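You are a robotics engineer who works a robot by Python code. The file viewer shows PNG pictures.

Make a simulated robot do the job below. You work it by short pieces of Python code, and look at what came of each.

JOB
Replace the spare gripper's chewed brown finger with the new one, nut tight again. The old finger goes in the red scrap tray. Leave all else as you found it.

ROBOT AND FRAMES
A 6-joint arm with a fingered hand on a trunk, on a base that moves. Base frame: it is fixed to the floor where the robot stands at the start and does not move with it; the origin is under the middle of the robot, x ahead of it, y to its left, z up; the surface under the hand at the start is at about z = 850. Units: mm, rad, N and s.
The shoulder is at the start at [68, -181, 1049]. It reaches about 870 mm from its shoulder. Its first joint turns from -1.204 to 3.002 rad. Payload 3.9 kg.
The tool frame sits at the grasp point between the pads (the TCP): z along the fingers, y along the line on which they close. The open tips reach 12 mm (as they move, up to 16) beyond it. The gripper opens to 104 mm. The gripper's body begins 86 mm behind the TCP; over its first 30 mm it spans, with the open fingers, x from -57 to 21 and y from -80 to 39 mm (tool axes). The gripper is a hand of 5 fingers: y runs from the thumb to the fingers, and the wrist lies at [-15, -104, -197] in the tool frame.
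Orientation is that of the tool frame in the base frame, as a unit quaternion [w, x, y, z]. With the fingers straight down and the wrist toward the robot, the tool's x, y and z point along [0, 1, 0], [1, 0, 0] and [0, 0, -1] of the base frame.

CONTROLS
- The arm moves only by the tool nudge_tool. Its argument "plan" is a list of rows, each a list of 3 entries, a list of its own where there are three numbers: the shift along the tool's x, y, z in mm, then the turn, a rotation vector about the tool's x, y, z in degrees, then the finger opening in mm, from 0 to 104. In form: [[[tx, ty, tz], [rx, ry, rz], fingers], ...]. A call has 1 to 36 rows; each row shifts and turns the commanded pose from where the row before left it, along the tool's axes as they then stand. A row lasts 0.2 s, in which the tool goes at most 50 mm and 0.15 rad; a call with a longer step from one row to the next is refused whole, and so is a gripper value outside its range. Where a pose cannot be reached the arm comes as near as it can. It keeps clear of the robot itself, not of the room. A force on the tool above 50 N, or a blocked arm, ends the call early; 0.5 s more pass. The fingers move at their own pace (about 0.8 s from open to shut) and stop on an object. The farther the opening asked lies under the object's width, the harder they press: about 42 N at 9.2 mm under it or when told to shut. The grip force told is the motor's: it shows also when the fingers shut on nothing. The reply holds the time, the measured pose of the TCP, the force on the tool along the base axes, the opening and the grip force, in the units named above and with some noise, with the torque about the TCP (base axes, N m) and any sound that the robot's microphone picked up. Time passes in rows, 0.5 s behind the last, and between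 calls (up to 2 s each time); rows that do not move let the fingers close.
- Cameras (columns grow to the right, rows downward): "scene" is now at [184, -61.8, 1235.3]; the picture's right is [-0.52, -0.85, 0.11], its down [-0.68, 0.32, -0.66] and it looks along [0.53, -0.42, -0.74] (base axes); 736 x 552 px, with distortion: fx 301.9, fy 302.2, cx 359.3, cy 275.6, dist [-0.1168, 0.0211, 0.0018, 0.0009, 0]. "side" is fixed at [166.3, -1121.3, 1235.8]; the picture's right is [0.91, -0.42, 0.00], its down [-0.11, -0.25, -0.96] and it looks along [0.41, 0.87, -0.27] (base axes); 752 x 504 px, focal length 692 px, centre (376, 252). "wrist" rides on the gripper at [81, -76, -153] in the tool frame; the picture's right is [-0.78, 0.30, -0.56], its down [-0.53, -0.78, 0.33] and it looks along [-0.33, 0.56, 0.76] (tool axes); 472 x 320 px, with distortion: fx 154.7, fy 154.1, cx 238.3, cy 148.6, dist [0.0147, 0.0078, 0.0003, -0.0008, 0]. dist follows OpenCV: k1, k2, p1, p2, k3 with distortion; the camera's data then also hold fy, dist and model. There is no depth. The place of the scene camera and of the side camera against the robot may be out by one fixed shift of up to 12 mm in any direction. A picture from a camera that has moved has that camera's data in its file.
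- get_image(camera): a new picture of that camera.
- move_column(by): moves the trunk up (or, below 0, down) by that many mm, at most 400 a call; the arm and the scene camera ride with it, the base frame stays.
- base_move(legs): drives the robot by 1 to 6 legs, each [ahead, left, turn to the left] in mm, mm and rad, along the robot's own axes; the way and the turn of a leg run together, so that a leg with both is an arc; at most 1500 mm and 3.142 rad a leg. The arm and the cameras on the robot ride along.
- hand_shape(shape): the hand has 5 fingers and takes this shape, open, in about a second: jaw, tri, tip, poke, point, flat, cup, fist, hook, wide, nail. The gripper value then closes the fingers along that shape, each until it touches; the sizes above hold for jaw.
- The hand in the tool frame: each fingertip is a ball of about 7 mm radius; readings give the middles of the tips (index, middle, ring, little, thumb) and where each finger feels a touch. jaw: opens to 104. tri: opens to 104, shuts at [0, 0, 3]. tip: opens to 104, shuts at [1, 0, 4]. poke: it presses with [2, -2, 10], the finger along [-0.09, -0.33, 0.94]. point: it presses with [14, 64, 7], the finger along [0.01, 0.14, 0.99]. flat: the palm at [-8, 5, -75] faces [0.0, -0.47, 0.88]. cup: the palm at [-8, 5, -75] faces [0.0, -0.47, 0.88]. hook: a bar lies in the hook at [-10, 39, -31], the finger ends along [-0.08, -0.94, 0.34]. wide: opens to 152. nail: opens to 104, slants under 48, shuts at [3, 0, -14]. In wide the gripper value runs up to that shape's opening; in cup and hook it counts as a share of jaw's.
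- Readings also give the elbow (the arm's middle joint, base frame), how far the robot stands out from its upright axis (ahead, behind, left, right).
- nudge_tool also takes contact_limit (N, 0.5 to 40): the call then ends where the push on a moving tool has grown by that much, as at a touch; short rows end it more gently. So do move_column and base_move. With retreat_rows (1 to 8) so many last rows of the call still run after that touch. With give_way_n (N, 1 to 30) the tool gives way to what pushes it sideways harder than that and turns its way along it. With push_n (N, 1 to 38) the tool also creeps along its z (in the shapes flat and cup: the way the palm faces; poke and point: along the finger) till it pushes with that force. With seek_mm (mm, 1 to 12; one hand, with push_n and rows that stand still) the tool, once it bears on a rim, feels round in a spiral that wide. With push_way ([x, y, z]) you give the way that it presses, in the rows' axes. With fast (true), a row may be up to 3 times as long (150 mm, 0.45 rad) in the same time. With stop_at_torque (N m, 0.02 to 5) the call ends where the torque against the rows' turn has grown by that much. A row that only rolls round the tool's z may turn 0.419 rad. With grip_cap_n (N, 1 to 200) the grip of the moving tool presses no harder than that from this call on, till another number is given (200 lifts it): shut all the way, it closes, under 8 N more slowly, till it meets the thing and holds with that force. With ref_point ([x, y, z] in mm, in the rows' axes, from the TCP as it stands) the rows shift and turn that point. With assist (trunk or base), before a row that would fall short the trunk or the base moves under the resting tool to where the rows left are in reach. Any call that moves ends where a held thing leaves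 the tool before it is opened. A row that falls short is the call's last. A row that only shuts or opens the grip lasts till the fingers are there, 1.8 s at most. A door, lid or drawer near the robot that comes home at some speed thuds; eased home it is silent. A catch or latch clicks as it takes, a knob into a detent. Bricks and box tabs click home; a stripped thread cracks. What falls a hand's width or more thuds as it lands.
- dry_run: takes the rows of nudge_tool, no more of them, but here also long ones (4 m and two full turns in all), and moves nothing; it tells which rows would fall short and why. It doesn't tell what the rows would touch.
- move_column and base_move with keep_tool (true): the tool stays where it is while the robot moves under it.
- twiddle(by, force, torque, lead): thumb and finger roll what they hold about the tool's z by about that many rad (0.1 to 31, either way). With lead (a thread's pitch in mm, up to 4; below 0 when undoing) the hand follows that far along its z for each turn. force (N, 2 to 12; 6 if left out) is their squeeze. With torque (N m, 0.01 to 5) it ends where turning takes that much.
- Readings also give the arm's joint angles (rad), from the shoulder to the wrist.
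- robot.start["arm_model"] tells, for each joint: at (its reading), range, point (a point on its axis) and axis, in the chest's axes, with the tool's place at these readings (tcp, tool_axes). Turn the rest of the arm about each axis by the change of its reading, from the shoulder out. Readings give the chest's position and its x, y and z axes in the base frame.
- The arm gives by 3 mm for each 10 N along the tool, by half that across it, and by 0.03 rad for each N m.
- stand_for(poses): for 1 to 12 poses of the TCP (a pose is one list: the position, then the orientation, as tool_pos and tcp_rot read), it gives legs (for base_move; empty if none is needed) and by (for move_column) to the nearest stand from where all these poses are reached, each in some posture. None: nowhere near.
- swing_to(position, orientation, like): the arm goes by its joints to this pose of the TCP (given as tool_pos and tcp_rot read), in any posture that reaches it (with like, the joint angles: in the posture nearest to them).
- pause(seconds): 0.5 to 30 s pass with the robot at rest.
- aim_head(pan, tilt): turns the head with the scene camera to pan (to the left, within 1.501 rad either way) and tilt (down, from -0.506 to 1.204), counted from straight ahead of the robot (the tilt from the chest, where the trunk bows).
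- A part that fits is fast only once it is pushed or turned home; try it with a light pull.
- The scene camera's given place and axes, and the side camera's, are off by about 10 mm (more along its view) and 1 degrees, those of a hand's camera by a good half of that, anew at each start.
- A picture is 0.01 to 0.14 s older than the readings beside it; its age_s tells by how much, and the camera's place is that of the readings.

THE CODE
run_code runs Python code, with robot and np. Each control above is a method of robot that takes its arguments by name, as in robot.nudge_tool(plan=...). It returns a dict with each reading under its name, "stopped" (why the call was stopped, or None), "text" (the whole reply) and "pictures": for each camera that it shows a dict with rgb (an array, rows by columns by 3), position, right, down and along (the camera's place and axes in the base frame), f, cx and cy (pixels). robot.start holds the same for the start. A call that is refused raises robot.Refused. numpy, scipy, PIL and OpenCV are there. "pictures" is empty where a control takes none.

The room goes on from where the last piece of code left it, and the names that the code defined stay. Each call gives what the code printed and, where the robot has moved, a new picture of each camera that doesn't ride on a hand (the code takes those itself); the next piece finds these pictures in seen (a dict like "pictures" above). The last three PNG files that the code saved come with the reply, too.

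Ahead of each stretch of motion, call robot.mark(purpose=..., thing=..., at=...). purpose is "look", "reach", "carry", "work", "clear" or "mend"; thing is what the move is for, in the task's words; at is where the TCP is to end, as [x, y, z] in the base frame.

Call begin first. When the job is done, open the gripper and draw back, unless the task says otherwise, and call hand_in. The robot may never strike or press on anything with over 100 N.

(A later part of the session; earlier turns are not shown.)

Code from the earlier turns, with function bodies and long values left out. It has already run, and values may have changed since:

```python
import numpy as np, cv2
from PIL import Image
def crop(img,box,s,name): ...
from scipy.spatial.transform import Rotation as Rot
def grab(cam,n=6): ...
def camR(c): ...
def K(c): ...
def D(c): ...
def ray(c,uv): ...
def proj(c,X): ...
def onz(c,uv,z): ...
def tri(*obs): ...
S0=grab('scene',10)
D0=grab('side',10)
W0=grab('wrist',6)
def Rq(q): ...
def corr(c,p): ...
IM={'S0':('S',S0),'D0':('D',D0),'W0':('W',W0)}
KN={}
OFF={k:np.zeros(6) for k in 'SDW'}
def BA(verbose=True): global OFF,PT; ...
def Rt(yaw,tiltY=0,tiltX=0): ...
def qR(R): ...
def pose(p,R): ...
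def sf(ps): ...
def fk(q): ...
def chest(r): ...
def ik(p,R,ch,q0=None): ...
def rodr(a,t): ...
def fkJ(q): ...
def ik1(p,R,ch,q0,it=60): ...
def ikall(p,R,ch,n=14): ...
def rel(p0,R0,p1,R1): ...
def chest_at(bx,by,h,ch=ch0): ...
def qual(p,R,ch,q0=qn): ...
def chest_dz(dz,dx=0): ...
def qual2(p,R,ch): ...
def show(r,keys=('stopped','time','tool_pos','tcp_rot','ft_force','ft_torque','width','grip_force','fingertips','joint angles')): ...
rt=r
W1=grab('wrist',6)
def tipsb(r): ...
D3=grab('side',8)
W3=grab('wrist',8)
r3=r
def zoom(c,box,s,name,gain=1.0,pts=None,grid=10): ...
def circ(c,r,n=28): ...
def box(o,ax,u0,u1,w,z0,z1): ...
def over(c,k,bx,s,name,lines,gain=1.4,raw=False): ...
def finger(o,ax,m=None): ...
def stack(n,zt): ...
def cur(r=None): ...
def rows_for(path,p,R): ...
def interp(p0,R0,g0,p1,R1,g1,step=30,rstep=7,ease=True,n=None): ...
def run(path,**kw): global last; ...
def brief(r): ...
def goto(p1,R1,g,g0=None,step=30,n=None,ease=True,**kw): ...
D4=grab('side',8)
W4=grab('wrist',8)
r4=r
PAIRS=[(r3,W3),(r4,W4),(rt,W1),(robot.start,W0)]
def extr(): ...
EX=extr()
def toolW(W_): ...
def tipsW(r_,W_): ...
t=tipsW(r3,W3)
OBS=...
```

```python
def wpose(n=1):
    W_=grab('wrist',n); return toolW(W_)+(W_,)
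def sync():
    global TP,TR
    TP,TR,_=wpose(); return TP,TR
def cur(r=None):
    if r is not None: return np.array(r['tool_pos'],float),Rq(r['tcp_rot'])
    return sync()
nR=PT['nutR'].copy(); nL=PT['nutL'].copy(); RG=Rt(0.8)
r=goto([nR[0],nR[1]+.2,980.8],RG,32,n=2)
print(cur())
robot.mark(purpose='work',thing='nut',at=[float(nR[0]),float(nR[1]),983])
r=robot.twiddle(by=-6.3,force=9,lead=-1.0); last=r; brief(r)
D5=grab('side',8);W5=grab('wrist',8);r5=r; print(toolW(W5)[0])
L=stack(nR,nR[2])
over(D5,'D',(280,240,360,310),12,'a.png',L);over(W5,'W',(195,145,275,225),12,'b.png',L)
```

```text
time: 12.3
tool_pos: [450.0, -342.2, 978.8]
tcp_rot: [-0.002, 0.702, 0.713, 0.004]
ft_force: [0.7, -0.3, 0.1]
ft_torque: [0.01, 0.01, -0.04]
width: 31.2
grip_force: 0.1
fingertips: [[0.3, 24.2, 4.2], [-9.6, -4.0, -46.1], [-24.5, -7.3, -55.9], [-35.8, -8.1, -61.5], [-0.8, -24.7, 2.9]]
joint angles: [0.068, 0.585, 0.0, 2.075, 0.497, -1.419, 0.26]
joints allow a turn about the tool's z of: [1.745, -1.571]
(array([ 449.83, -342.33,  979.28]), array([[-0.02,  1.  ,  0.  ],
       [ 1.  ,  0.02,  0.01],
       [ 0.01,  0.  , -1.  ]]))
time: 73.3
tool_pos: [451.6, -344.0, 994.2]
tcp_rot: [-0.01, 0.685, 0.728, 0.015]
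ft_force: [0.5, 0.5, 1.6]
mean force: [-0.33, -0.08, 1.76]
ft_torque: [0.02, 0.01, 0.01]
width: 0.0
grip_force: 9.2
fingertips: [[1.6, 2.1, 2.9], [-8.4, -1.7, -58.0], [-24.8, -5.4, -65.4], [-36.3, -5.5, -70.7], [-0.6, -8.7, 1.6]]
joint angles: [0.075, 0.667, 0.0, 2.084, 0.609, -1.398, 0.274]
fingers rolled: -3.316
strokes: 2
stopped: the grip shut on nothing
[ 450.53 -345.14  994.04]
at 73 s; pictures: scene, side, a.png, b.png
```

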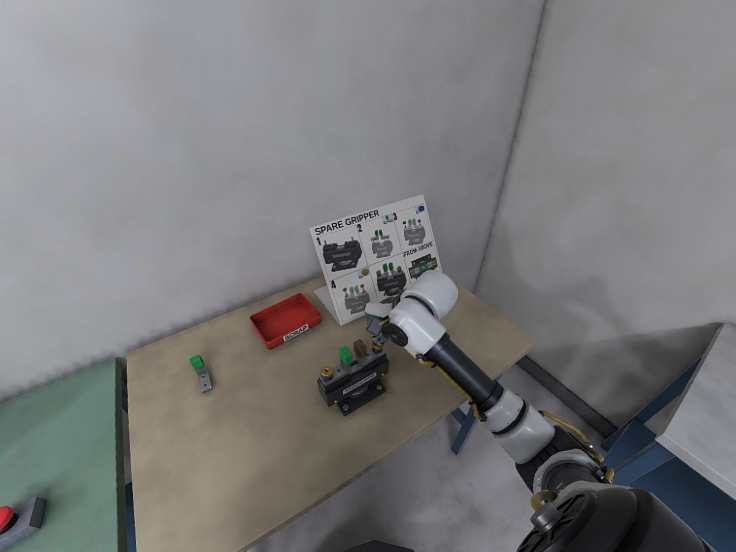

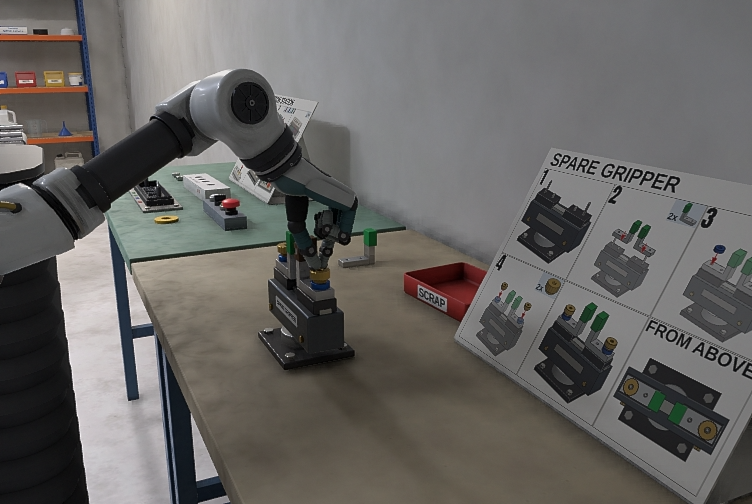

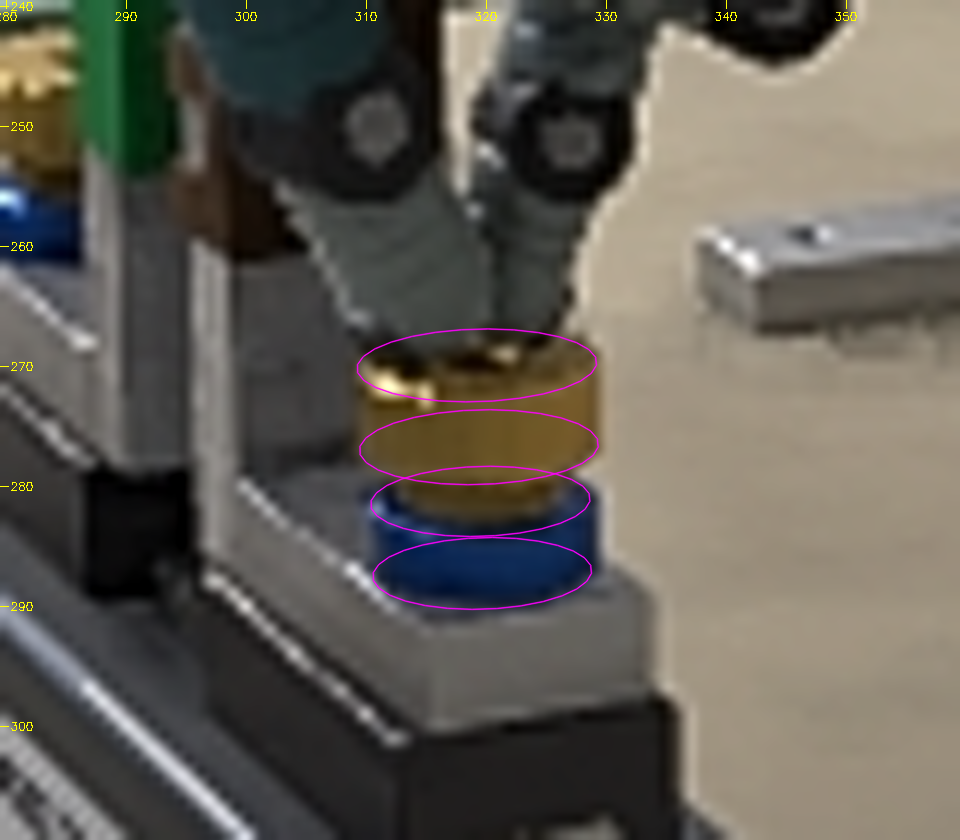

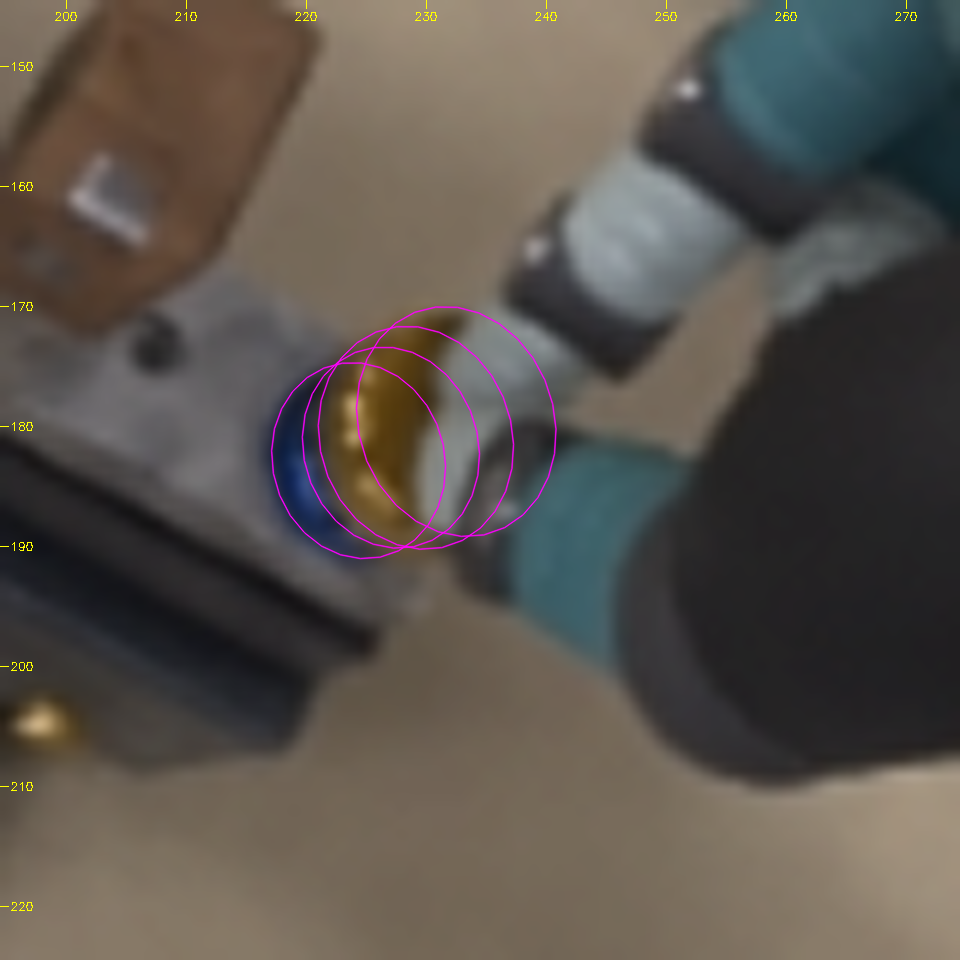

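```python
def strip(cs,bx,s,name,gain=1.6):
    x0,y0,x1,y1=bx
    ims=[cv2.resize(np.clip(c['rgb'][y0:y1,x0:x1]*float(gain),0,255).astype(np.uint8),None,fx=s,fy=s,interpolation=cv2.INTER_CUBIC) for c in cs]
    Image.fromarray(np.hstack(ims)).save(name)
strip([D3,D4,D5],(304,260,336,296),12,'a.png',1.8)
for c in (D3,D4,D5):
    a=c['rgb'].astype(float); print((a[274:292,316:323,2]-a[274:292,316:323,0]).mean(1).round()); 
for c in (D3,D4,D5):
    a=c['rgb'].astype(float); print((a[272:286,326:329,0]-a[272:286,326:329,2]).mean(1).round(), (a[272:286,310:312,0]-a[272:286,310:312,2]).mean(1).round()); 
strip([D0,D5],(250,220,390,380),4,'b.png',1.5)
zoom(W5,(100,100,260,230),6,'c.png',1.4,pts=proj(corr(W5,OFF['W']),list(PT.values())))
print(r5['text'])
```

```text
[-47. -47. -47. -47. -46. -45. -40. -34. -24.  -3.  26.  47.  54.  52.  46.  35.  18.   5.]
[-46. -47. -47. -47. -47. -45. -40. -34. -26. -10.  17.  41.  52.  51.  46.  35.  19.   5.]
[-46. -46. -46. -46. -45. -42. -37. -33. -22.   0.  28.  45.  50.  49.  42.  31.  15.   3.]
[ 46.  50.  52.  51.  52.  50.  44.  31.  14.  -3. -16. -30. -41. -45.] [ 38.  37.  34.  34.  34.  32.  26.  14.   3.  -6. -10. -16. -21. -22.]
[ 41.  46.  49.  50.  51.  49.  44.  33.  18.   3. -12. -28. -40. -45.] [ 36.  34.  30.  30.  29.  27.  20.  10.   0.  -7. -12. -15. -19. -20.]
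[ 49.  52.  53.  53.  52.  49.  40.  24.   6. -11. -24. -35. -41. -43.] [ 42.  36.  34.  32.  32.  29.  20.   8.  -6. -20. -28. -26. -19. -15.]
time: 73.3
tool_pos: [451.6, -344.0, 994.2]
tcp_rot: [-0.01, 0.685, 0.728, 0.015]
ft_force: [0.5, 0.5, 1.6]
mean force: [-0.33, -0.08, 1.76]
ft_torque: [0.02, 0.01, 0.01]
width: 0.0
grip_force: 9.2
shape: tip
fingertips: [[1.6, 2.1, 2.9], [-8.4, -1.7, -58.0], [-24.8, -5.4, -65.4], [-36.3, -5.5, -70.7], [-0.6, -8.7, 1.6]]
joint angles: [0.075, 0.667, 0.0, 2.084, 0.609, -1.398, 0.274]
elbow: [59.0, -387.5, 1067.2]
trunk travel left (down, up): [-426.0, 31.0]
robot x, y, heading: [-2.7, 3.3, -0.005]
stands out: [495.0, 284.0, 284.0, 464.0]
chest position: [-29.0, -4.7, 1322.1]
chest axes: [[1.0, 0.0, -0.0035], [0.0, 1.0, 0.0031], [0.0035, -0.0031, 1.0]]
head pan, tilt: [-0.557, 0.653]
fingers rolled: -3.316
strokes: 2
stopped: the grip shut on nothing
at 73 s; pictures: a.png, b.png, c.png
```

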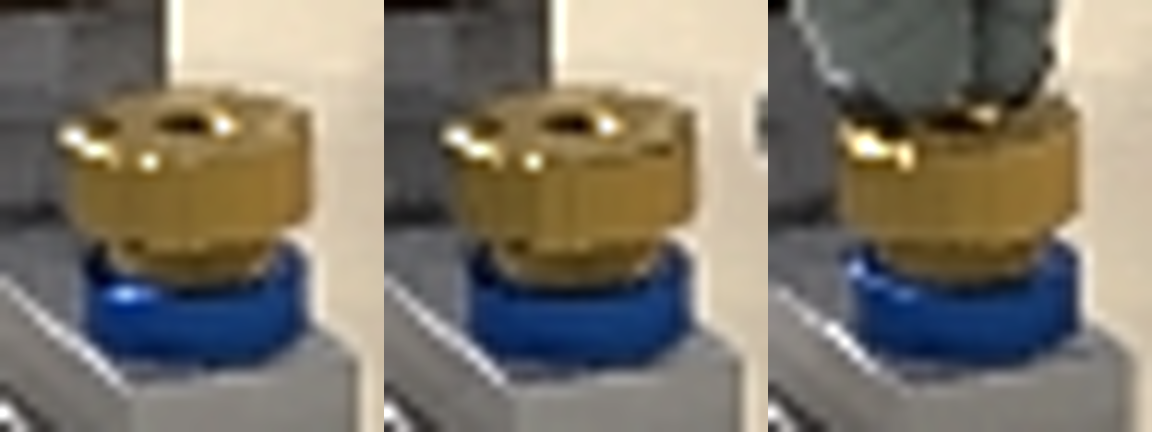

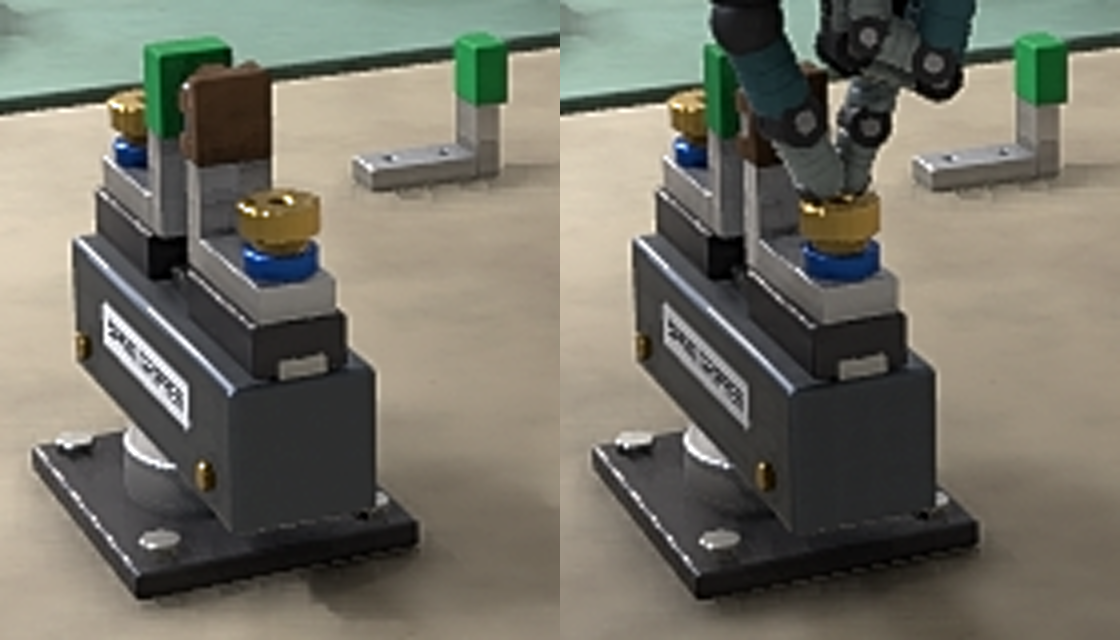

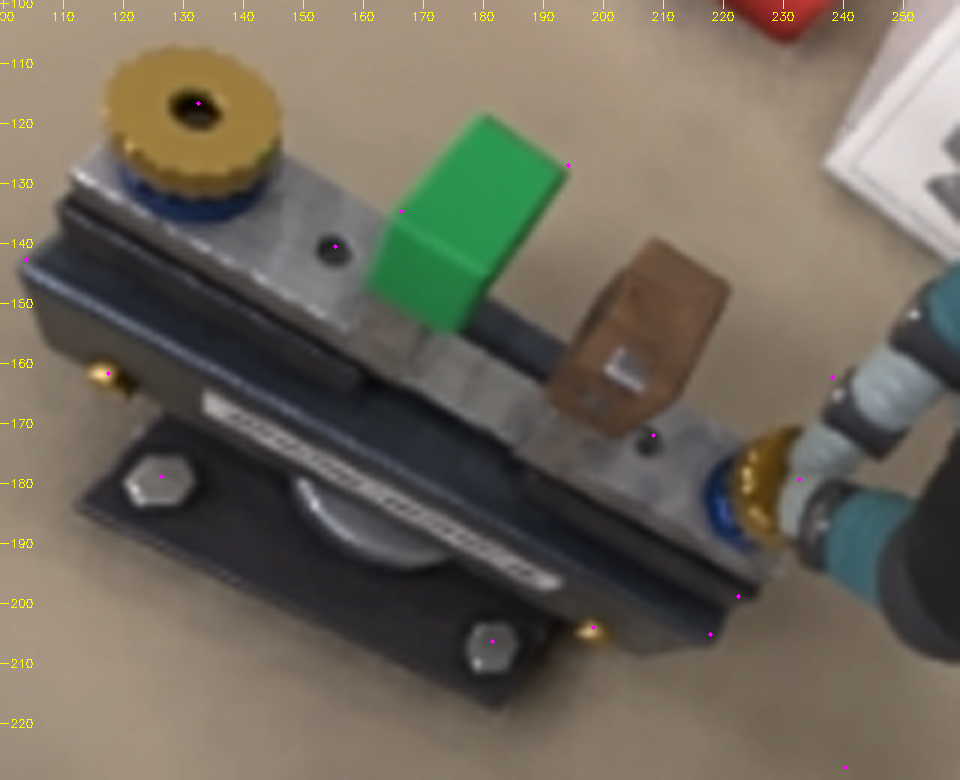

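```python
cD=corr(D0,OFF['D']);cS=corr(S0,OFF['S'])
A=onz(cS,(337,202),852);B=onz(cS,(473,168),852);T=tri((cS,(305,42)),(cD,(551,148)))[0]
e1=(B-A)/np.linalg.norm(B-A);e2=T-A;e2-=e1*(e2@e1);H=np.linalg.norm(e2);e2/=H
def rect(c,u0,u1,v0,v1,s):
    U,V=np.meshgrid(np.arange(u0,u1,1/s),np.arange(v1,v0,-1/s)); X=A+U[...,None]*e1+V[...,None]*e2
    uv=proj(c,X.reshape(-1,3)).reshape(U.shape+(2,)).astype(np.float32)
    return np.clip(cv2.remap(c['rgb'],uv[...,0],uv[...,1],cv2.INTER_CUBIC)*1.5,0,255).astype(np.uint8)
Image.fromarray(np.hstack([rect(cD,0,150,130,275,4),rect(cS,0,150,130,275,4)])).save('a.png')
zoom(W4,(118,104,142,126),30,'b.png',3,grid=2)
for yaw in (-55,-25,0,25,55):
    q,e,s=ik1([450.5,-344,982],Rt(yaw),chest(last),last['joint angles']); print(yaw,q,round(e,2),round(s))
```

```text
-55 [ 0.26  0.12  0.    1.89 -0.4  -1.73  0.8 ] 0.02 88
-25 [ 0.15  0.33  0.    2.04  0.04 -1.6   0.5 ] 0.01 70
0 [ 0.08  0.58  0.    2.07  0.49 -1.43  0.27] 0.0 61
25 [ 0.09  0.76  0.    2.    0.92 -1.32 -0.12] 0.0 60
55 [ 0.25  0.77  0.    1.8   1.27 -1.5  -0.71] 0.01 68
at 73 s; pictures: a.png, b.png
```

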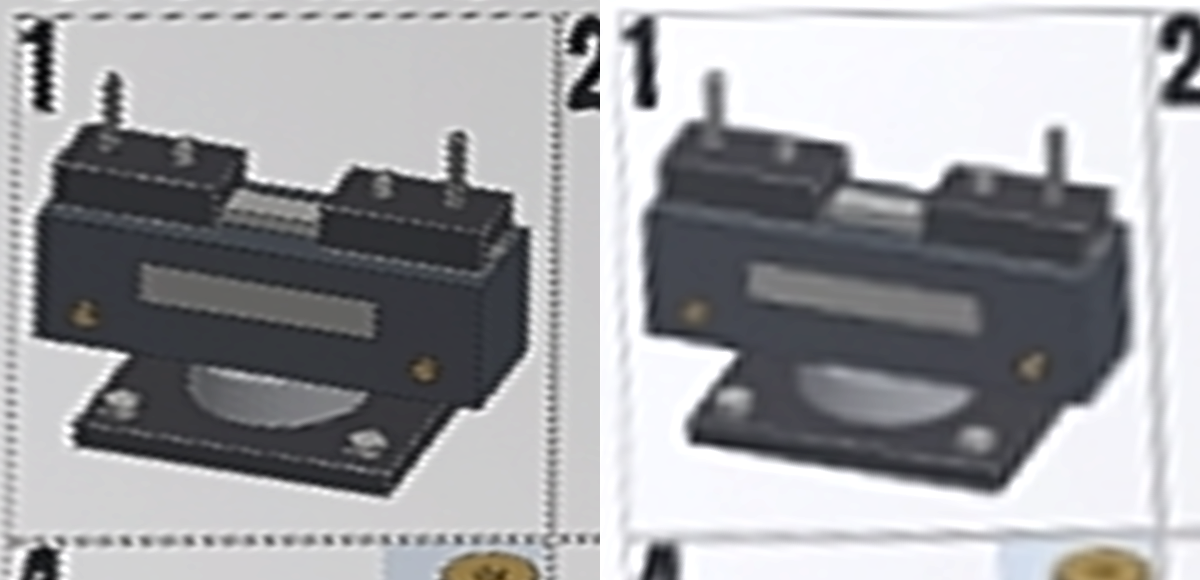

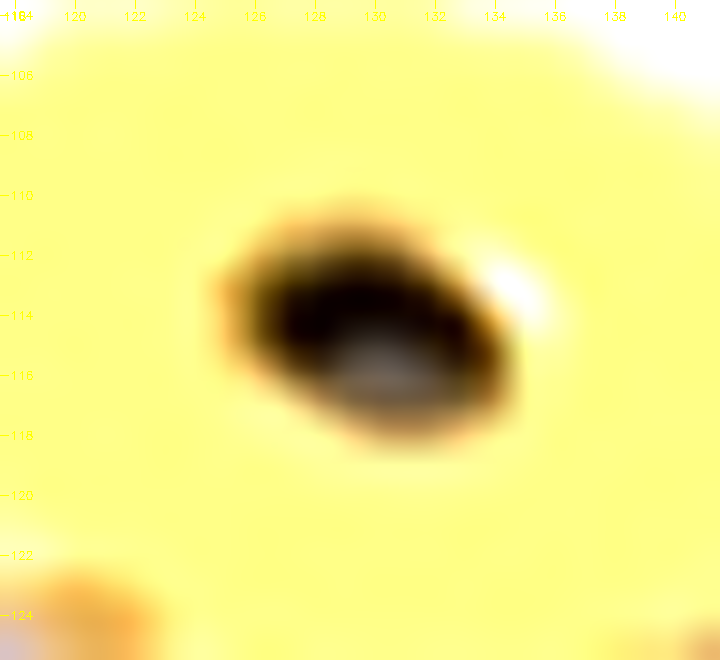

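```python
robot.mark(purpose='mend',thing='nut',at=[float(nR[0]),float(nR[1]),982])
p,R=cur()
path=[(p,R,36)]+interp(p,R,36,[nR[0],nR[1],982],Rt(-48),36,n=10)
r=run(path); p,R,W6=wpose(4); D6=grab('side',6)
def ypr(R):
    yaw=np.degrees(np.arctan2(R[1,1],R[0,1])); return round(float(yaw),1),np.degrees(R[:2,2]).round(2)
print(p,ypr(R))
L=stack(nR,nR[2]+.6)+[circ(t,1,6) for t in tipsW(r,W6)]
over(D6,'D',(270,230,360,310),10,'a.png',L);over(W6,'W',(195,145,275,225),10,'b.png',L)
```

```text
time: 76.8
tool_pos: [451.3, -342.6, 981.7]
tcp_rot: [-0.003, 0.934, 0.356, 0.0]
ft_force: [0.3, -0.2, 0.2]
ft_torque: [-0.04, 0.02, -0.02]
width: 36.1
grip_force: 0.0
fingertips: [[-0.2, 26.3, 3.8], [-9.0, -3.5, -47.8], [-24.8, -7.3, -55.4], [-36.4, -7.8, -61.4], [-0.3, -26.2, 3.1]]
joint angles: [0.236, 0.147, 0.0, 1.932, -0.325, -1.707, 0.719]
joints allow a turn about the tool's z of: [0.873, -2.443]
[ 451.71 -341.38  981.7 ] (-48.2, array([-0.15,  0.35]))
at 77 s; pictures: scene, side, a.png, b.png
```

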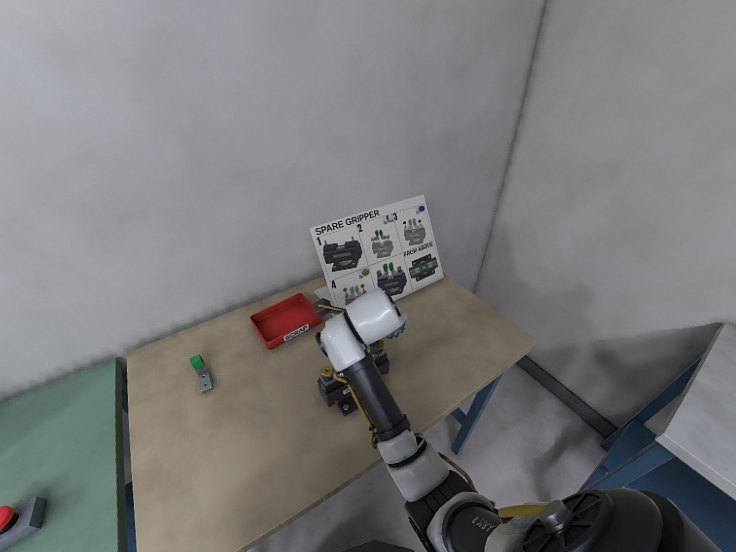

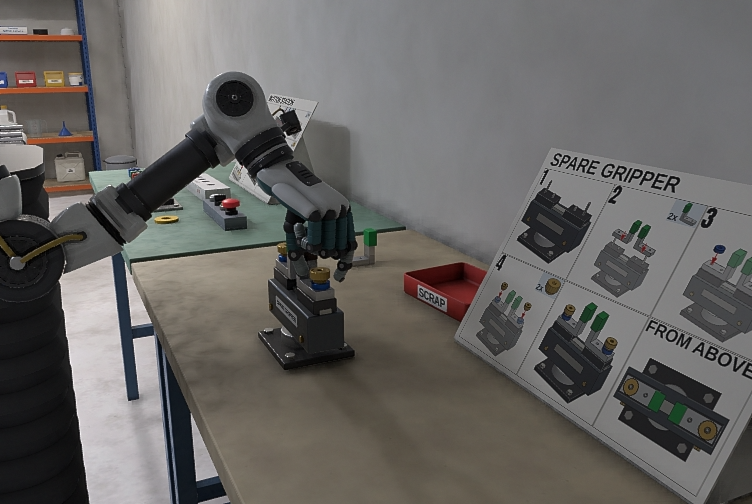

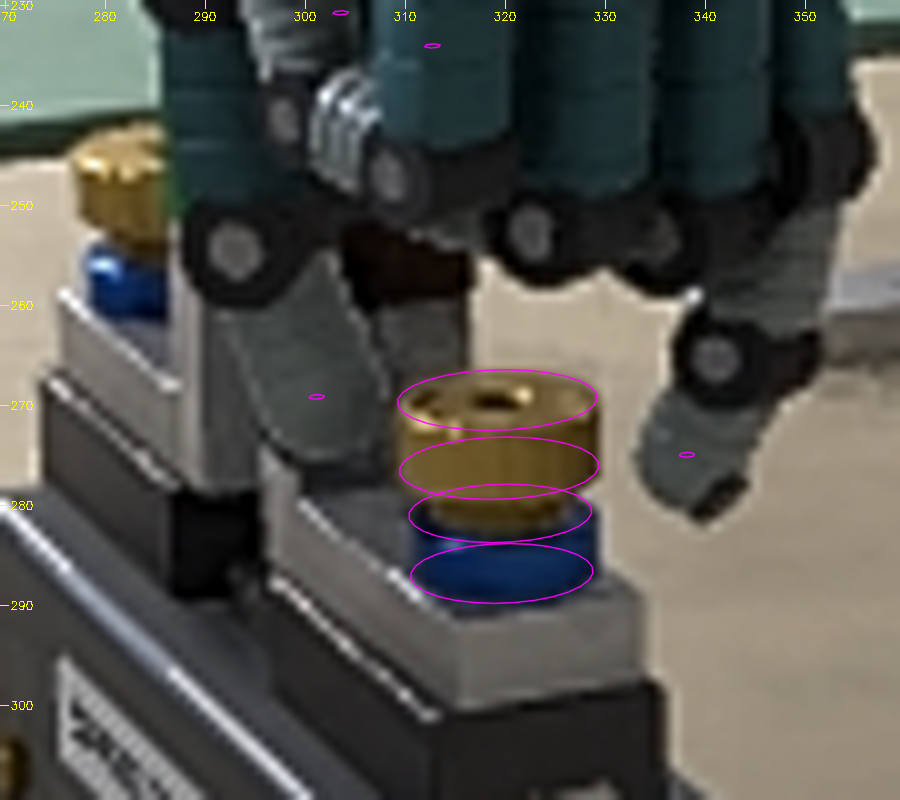

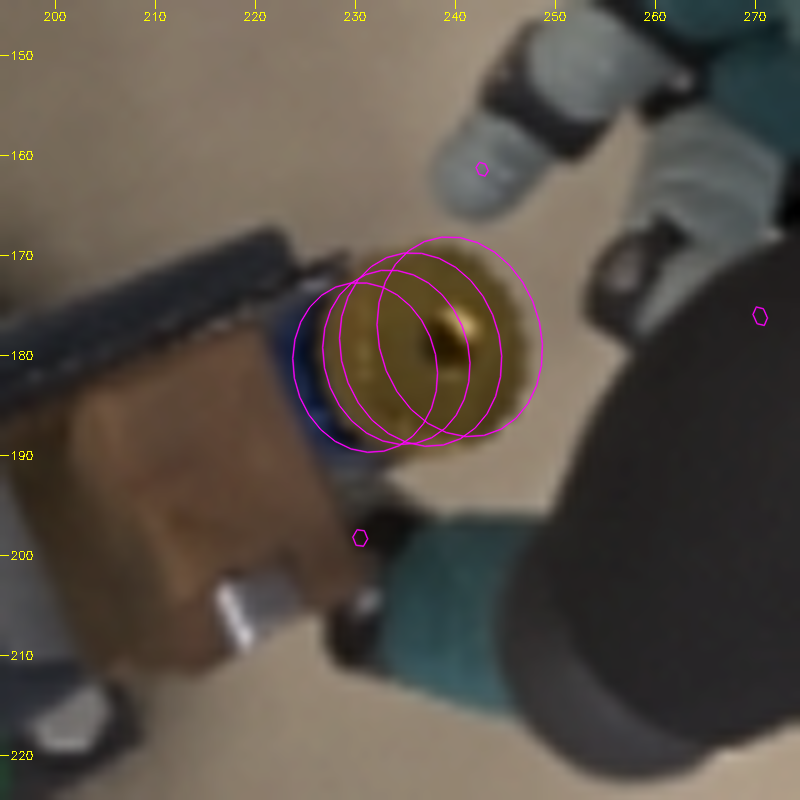

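```python
def camT():
    c=corr(W4,OFF['W']); p,R=toolW(W4); d=dict(c); d['position']=R.T@(c['position']-p)
    d['right'],d['down'],d['along']=camR(c)@R; return d
CT=camT()
def intool(uv,z): return onz(CT,uv,z)
print(proj(CT,[[0,0,0],[0,0,-1]]),intool((239.6,178.2),-0.8),intool((239.5,179),-0.1))
robot.mark(purpose='work',thing='nut',at=[float(nR[0]),float(nR[1]),985])
Z=[0,0,0]
def nud(plan,quiet=False,**kw):
    global last
    last=robot.nudge_tool(plan=plan,**kw)
    if quiet: 
        r=last; print(r['time'],r['stopped'],r['tool_pos'],ypr(Rq(r['tcp_rot']))[0],'F',r['ft_force'],r.get('mean force'),'T',r['ft_torque'],'w',r['width'],r['grip_force'],[l for l in r['text'].split('\n') if 'sound' in l or 'heard' in l])
    else: brief(last)
    return last
def rolls(deg,g,dz=0,prof=(.14,.235,.235,.235,.155)):
    return [[[0,0,dz*f],[0,0,deg*f],g] for f in prof]
d=R.T@np.array([0,-1.2,0])
r=nud([[d.tolist(),Z,30],[Z,Z,15],[Z,Z,15]]+rolls(-98,15,-.3)+[[Z,Z,15]]*3,grip_cap_n=10)
p,R,W7=wpose(4); D7=grab('side',6); print(p,ypr(R))
L=stack(nR,nR[2]+.9)+[circ(t,1,6) for t in tipsW(r,W7)]
over(D7,'D',(270,230,360,310),10,'a.png',L);over(W7,'W',(195,145,275,225),10,'b.png',L)
```

```text
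[[238.4  177.8 ]
 [238.85 177.65]] [-1.34 -0.01 -0.8 ] [-1.94 -0.68 -0.1 ]
time: 79.7
tool_pos: [451.1, -342.9, 982.0]
tcp_rot: [0.001, 0.343, 0.939, 0.001]
ft_force: [-0.9, -0.3, 0.0]
mean force: [-0.04, 0.8, -0.09]
ft_torque: [0.01, 0.01, -0.01]
width: 21.2
grip_force: 10.1
fingertips: [[1.3, 15.9, 3.9], [-7.8, -2.6, -58.2], [-24.9, -4.5, -66.1], [-36.7, -6.1, -70.6], [1.4, -18.4, 2.6]]
touch: [[0.8, 12.2, 3.8], -, -, -, [1.3, -12.4, 3.1]]
joint angles: [0.213, 0.782, 0.0, 1.855, 1.223, -1.443, -0.599]
joints allow a turn about the tool's z of: [2.443, -0.698]
[ 450.93 -343.21  981.59] (49.8, array([0.17, 0.12]))
at 80 s; pictures: scene, side, a.png, b.png
```

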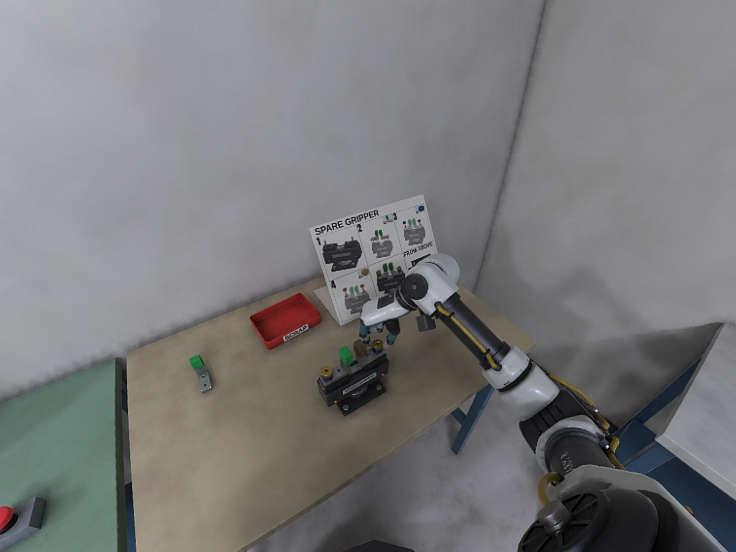

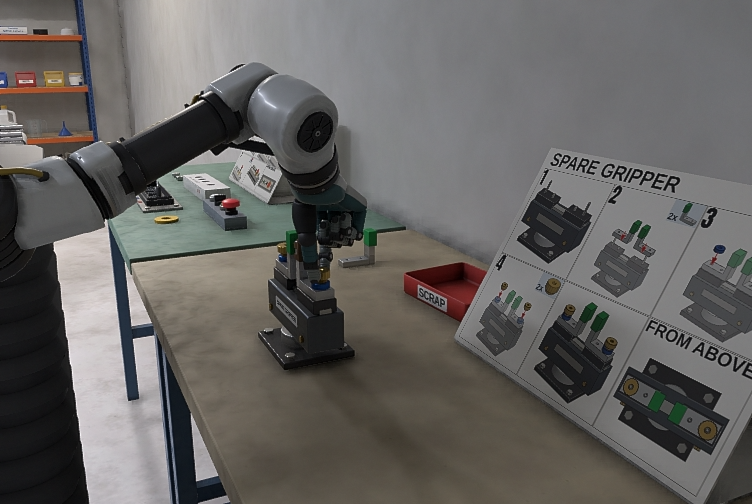

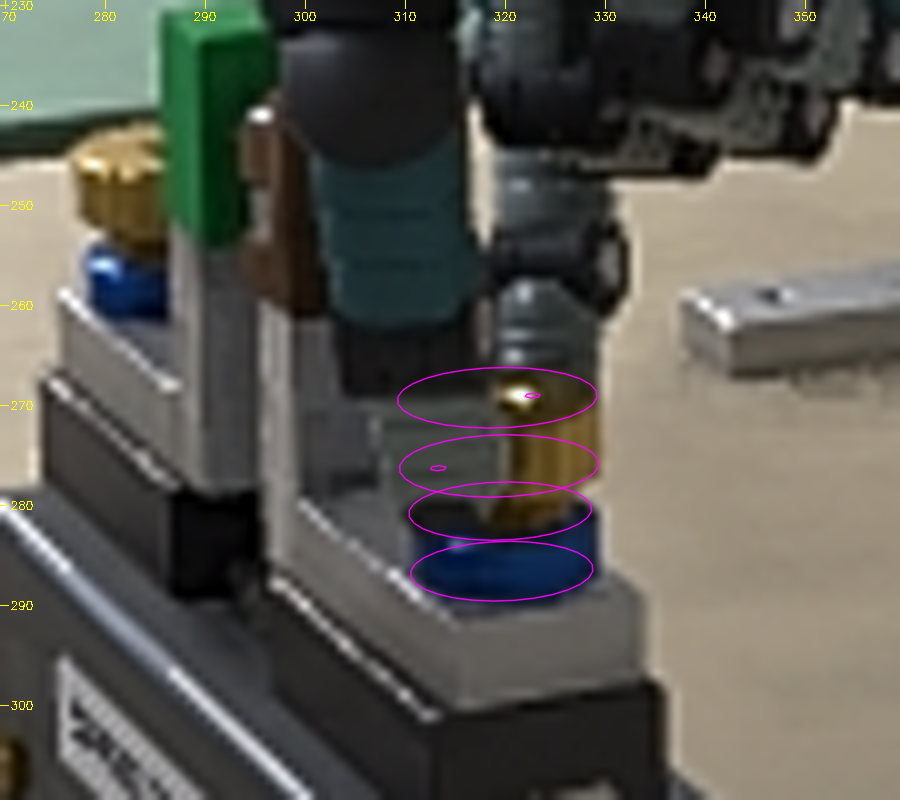

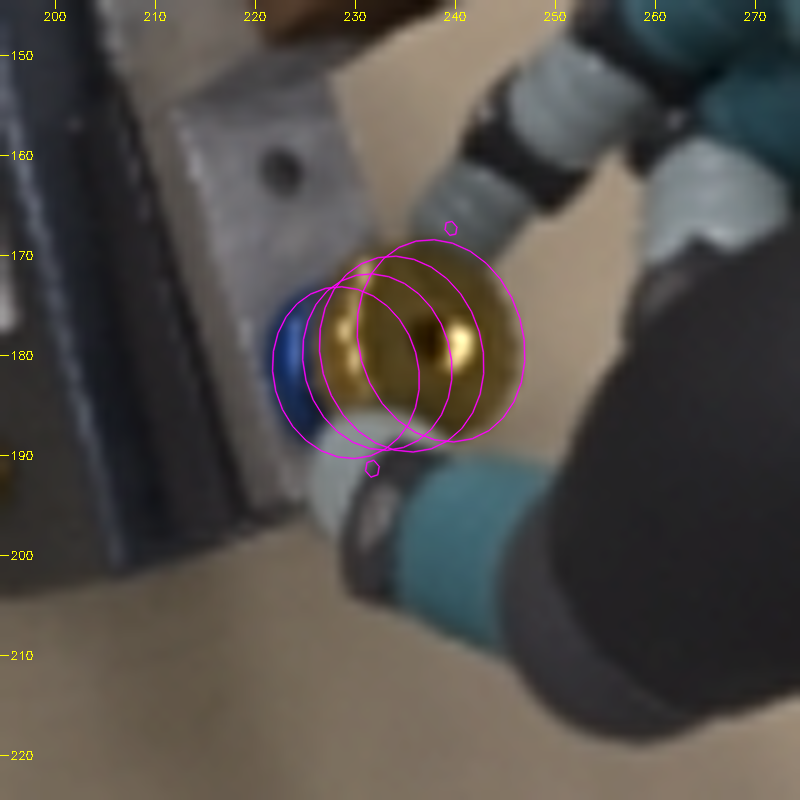

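```python
PF=(.18,.213,.214,.213,.18)
def stroke(back,fwd,dz,g=15,op=33):
    return [[Z,Z,op]]+rolls(back,op,0,PF)+[[Z,Z,g]]+rolls(fwd,g,dz,PF)+[[Z,Z,g]]
def nutz(c,ref=None):
    a=c['rgb'].astype(float); prof=(a[250:292,324:328,0]-a[250:292,324:328,2]).mean(1); return prof
turned=98
r=nud(stroke(100,-112,-.35)+stroke(112,-112,-.35)+[[Z,Z,15]]*2,quiet=True)
for i in range(2): r=nud(stroke(112,-112,-.35)*2+[[Z,Z,15]]*2,quiet=True)
turned+=6*112; print(r['fingertips'][0],r['fingertips'][4])
p,R,W8=wpose(4); D8=grab('side',8); print(p,ypr(R))
strip([D3,D7,D8],(304,256,336,296),12,'a.png',1.8); strip([W7,W8],(215,155,260,205),12,'b.png',1.6)
for c in (D3,D7,D8): print(nutz(c)[8:].round())
```

```text
89.1 None [452.7, -342.8, 982.3] 62.2 F [-0.9, 1.7, 0.6] [-1.35, 2.78, -0.16] T [0.03, 0.03, -0.04] w 20.6 10.4 []
98.4 None [452.1, -343.2, 984.1] 62.1 F [-1.2, 1.7, 0.4] [-2.3, 2.74, -0.19] T [-0.01, 0.0, -0.02] w 18.0 9.8 []
107.5 None [451.5, -343.4, 984.7] 62.2 F [-2.4, 1.4, -0.8] [-2.09, 2.53, -1.22] T [0.06, 0.01, -0.01] w 21.1 9.7 []
[0.8, 17.2, 3.6] [0.8, -18.3, 2.6]
[ 451.83 -344.58  984.35] (62.3, array([0.35, 0.1 ]))
[ 24.  24.  25.  25.  25.  24.  24.  23.  24.  27.  33.  38.  41.  42.  44.  49.  52.  53.  54.  52.  49.  41.  30.  18.   3. -19. -39. -50. -51.
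 -48. -39. -24.  -8.   2.]
[ -2.  -3.  -3.  -3.  -2.  -2.  -2.  -1.   3.  12.  19.  23.  26.  31.  39.  45.  47.  48.  47.  46.  42.  34.  24.  11.  -6. -23. -38. -46. -47.
 -44. -35. -20.  -6.   3.]
[  6.   8.   8.   8.   9.   8.   9.  13.  19.  24.  27.  30.  34.  38.  39.  40.  40.  40.  38.  36.  30.  19.   2. -15. -25. -32. -40. -46. -47.
 -43. -35. -21.  -6.   2.]
at 108 s; pictures: scene, side, a.png, b.png
```

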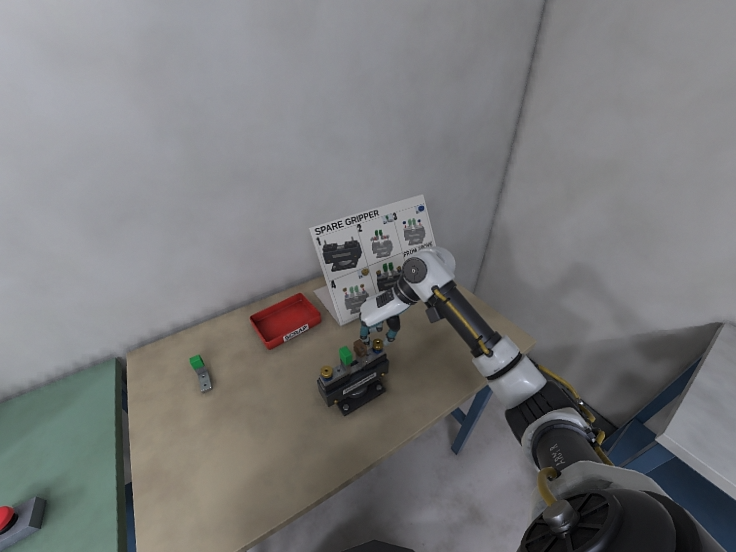

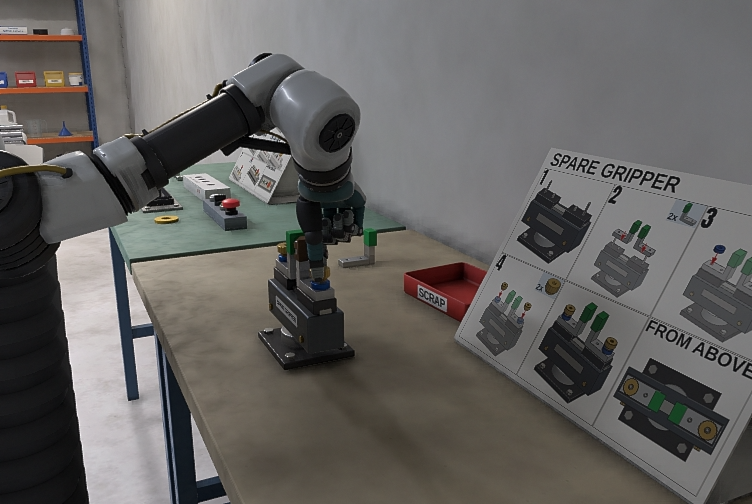

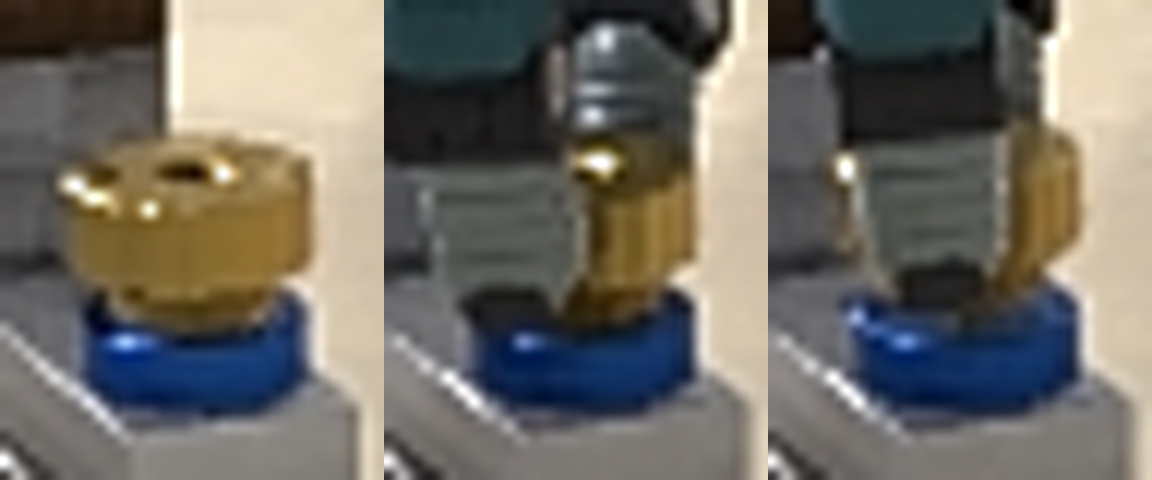

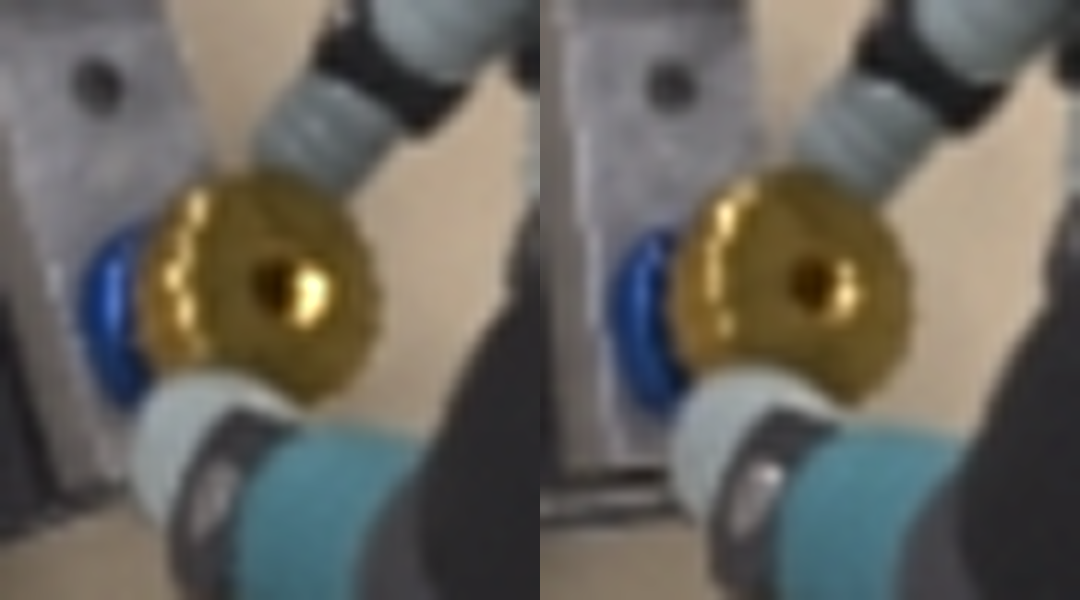

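```python
def stroke2(dz_back,dz_fwd,sgn=1,g=15,op=33,rng=112):
    return [[Z,Z,op]]+rolls(rng*sgn,op,dz_back,PF)+[[Z,Z,g]]+rolls(-rng*sgn,g,dz_fwd,PF)+[[Z,Z,g]]
def rise(c):
    a=c['rgb'].astype(float); pr=(a[255:290,327:330,0]-a[255:290,327:330,2]).mean(1); return pr
pulled=0
for i in range(3):
    plan=stroke2(pulled,-.31)+stroke2(0,-.31-1.3)+[[Z,Z,15]]*2
    if i==0: plan[1][0]=(np.array(plan[1][0])+R.T@np.array([-.5,.6,0])).tolist(); plan[1][1]=[0,0,8]; plan.insert(2,[Z,[0,0,112*PF[0]-8],33])
    r=nud(plan,quiet=True); pulled=1.3; turned+=224
    Dn=grab('side',6); print(nutz(Dn)[8:].round())
    if r['stopped'] or r['mean force'][2]>-1.0: break
p,R,W9=wpose(4); D9=Dn; print(p,ypr(R),turned)
strip([D3,D8,D9],(304,256,336,296),12,'a.png',1.8); strip([W8,W9],(215,155,260,205),12,'b.png',1.6)
```

```text
117.5 None [451.1, -343.2, 985.9] 61.9 F [0.1, 2.1, -0.9] [-0.52, 1.04, -0.25] T [-0.01, -0.02, -0.01] w 20.5 9.7 []
[  5.   6.   7.   7.   7.   8.  11.  17.  23.  26.  28.  31.  36.  41.  42.  42.  42.  42.  39.  34.  26.  11. -10. -24. -31. -36. -42. -47. -47.
 -44. -36. -21.  -6.   2.]
[ 452.72 -343.38  987.22] (61.9, array([0.12, 0.28])) 994
at 118 s; pictures: scene, side, a.png, b.png
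```

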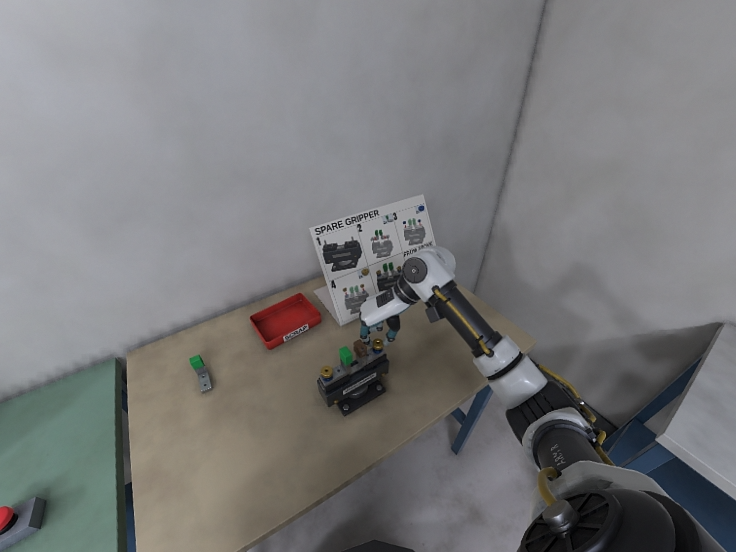

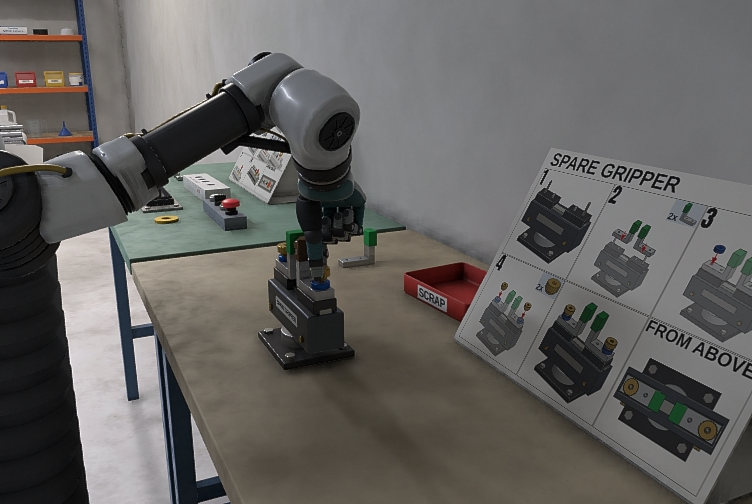

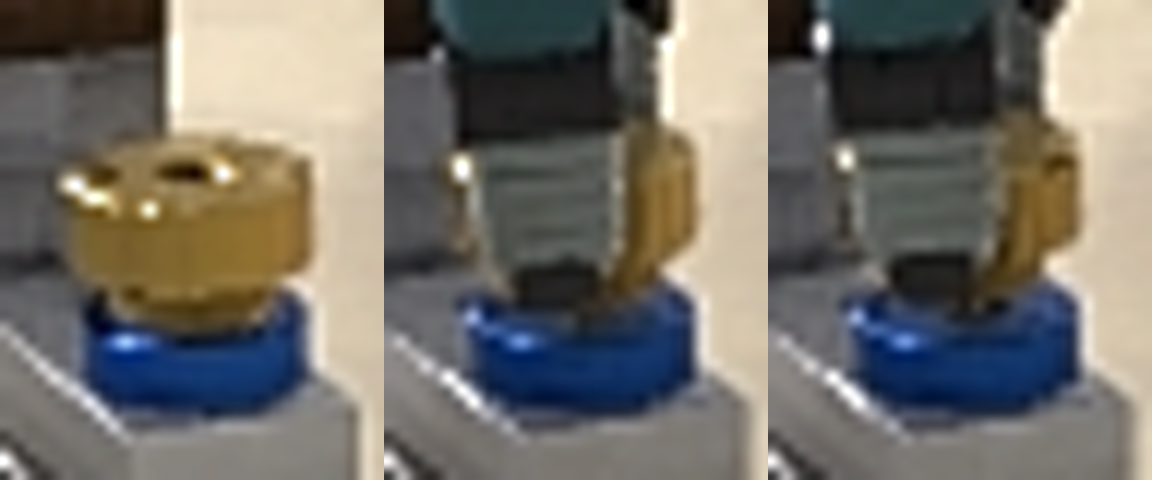

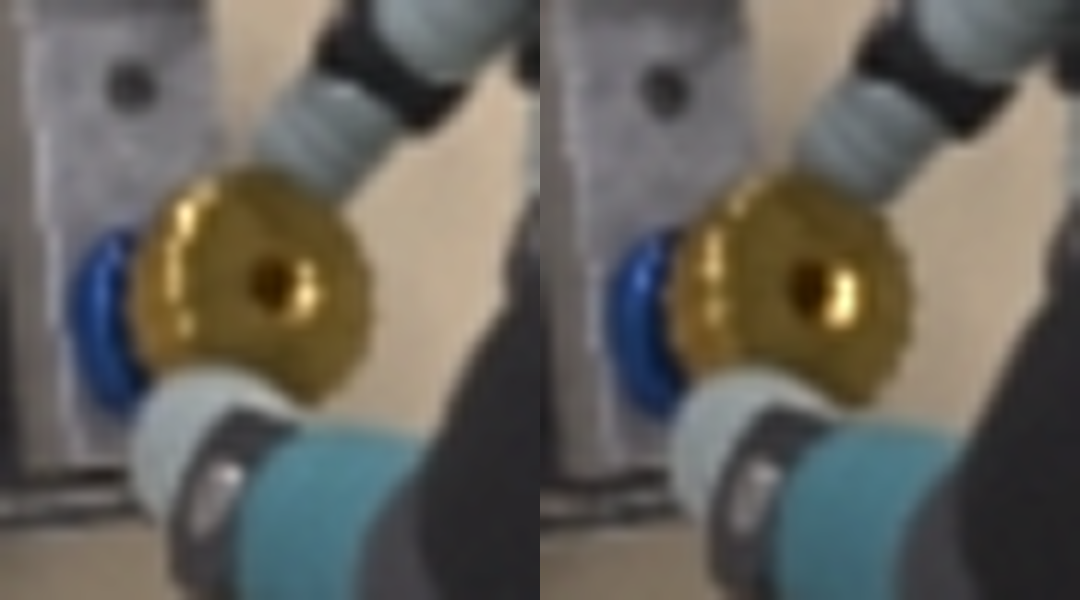

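```python
r=nud([[[0,0,-2],Z,15]]+[[Z,Z,15]]*3,quiet=True); pulled=3.3
Dn=grab('side',6); print(nutz(Dn)[8:].round()); p,R,W10=wpose(4); print(p)
strip([D8,D9,Dn],(304,256,336,296),12,'a.png',1.8); strip([W9,W10],(215,155,260,205),12,'b.png',1.6)
```

```text
118.4 None [450.4, -343.5, 986.2] 61.9 F [-0.1, 2.6, -2.2] [-0.13, 3.23, -3.96] T [0.04, 0.02, -0.03] w 19.4 10.3 []
[ 12.  13.  13.  12.  12.  13.  15.  21.  28.  31.  31.  32.  34.  36.  36.  37.  38.  37.  35.  32.  26.  12.  -8. -24. -31. -35. -42. -46. -47.
 -44. -36. -22.  -6.   3.]
[ 450.88 -344.14  987.44]
at 118 s; pictures: scene, side, a.png, b.png
```

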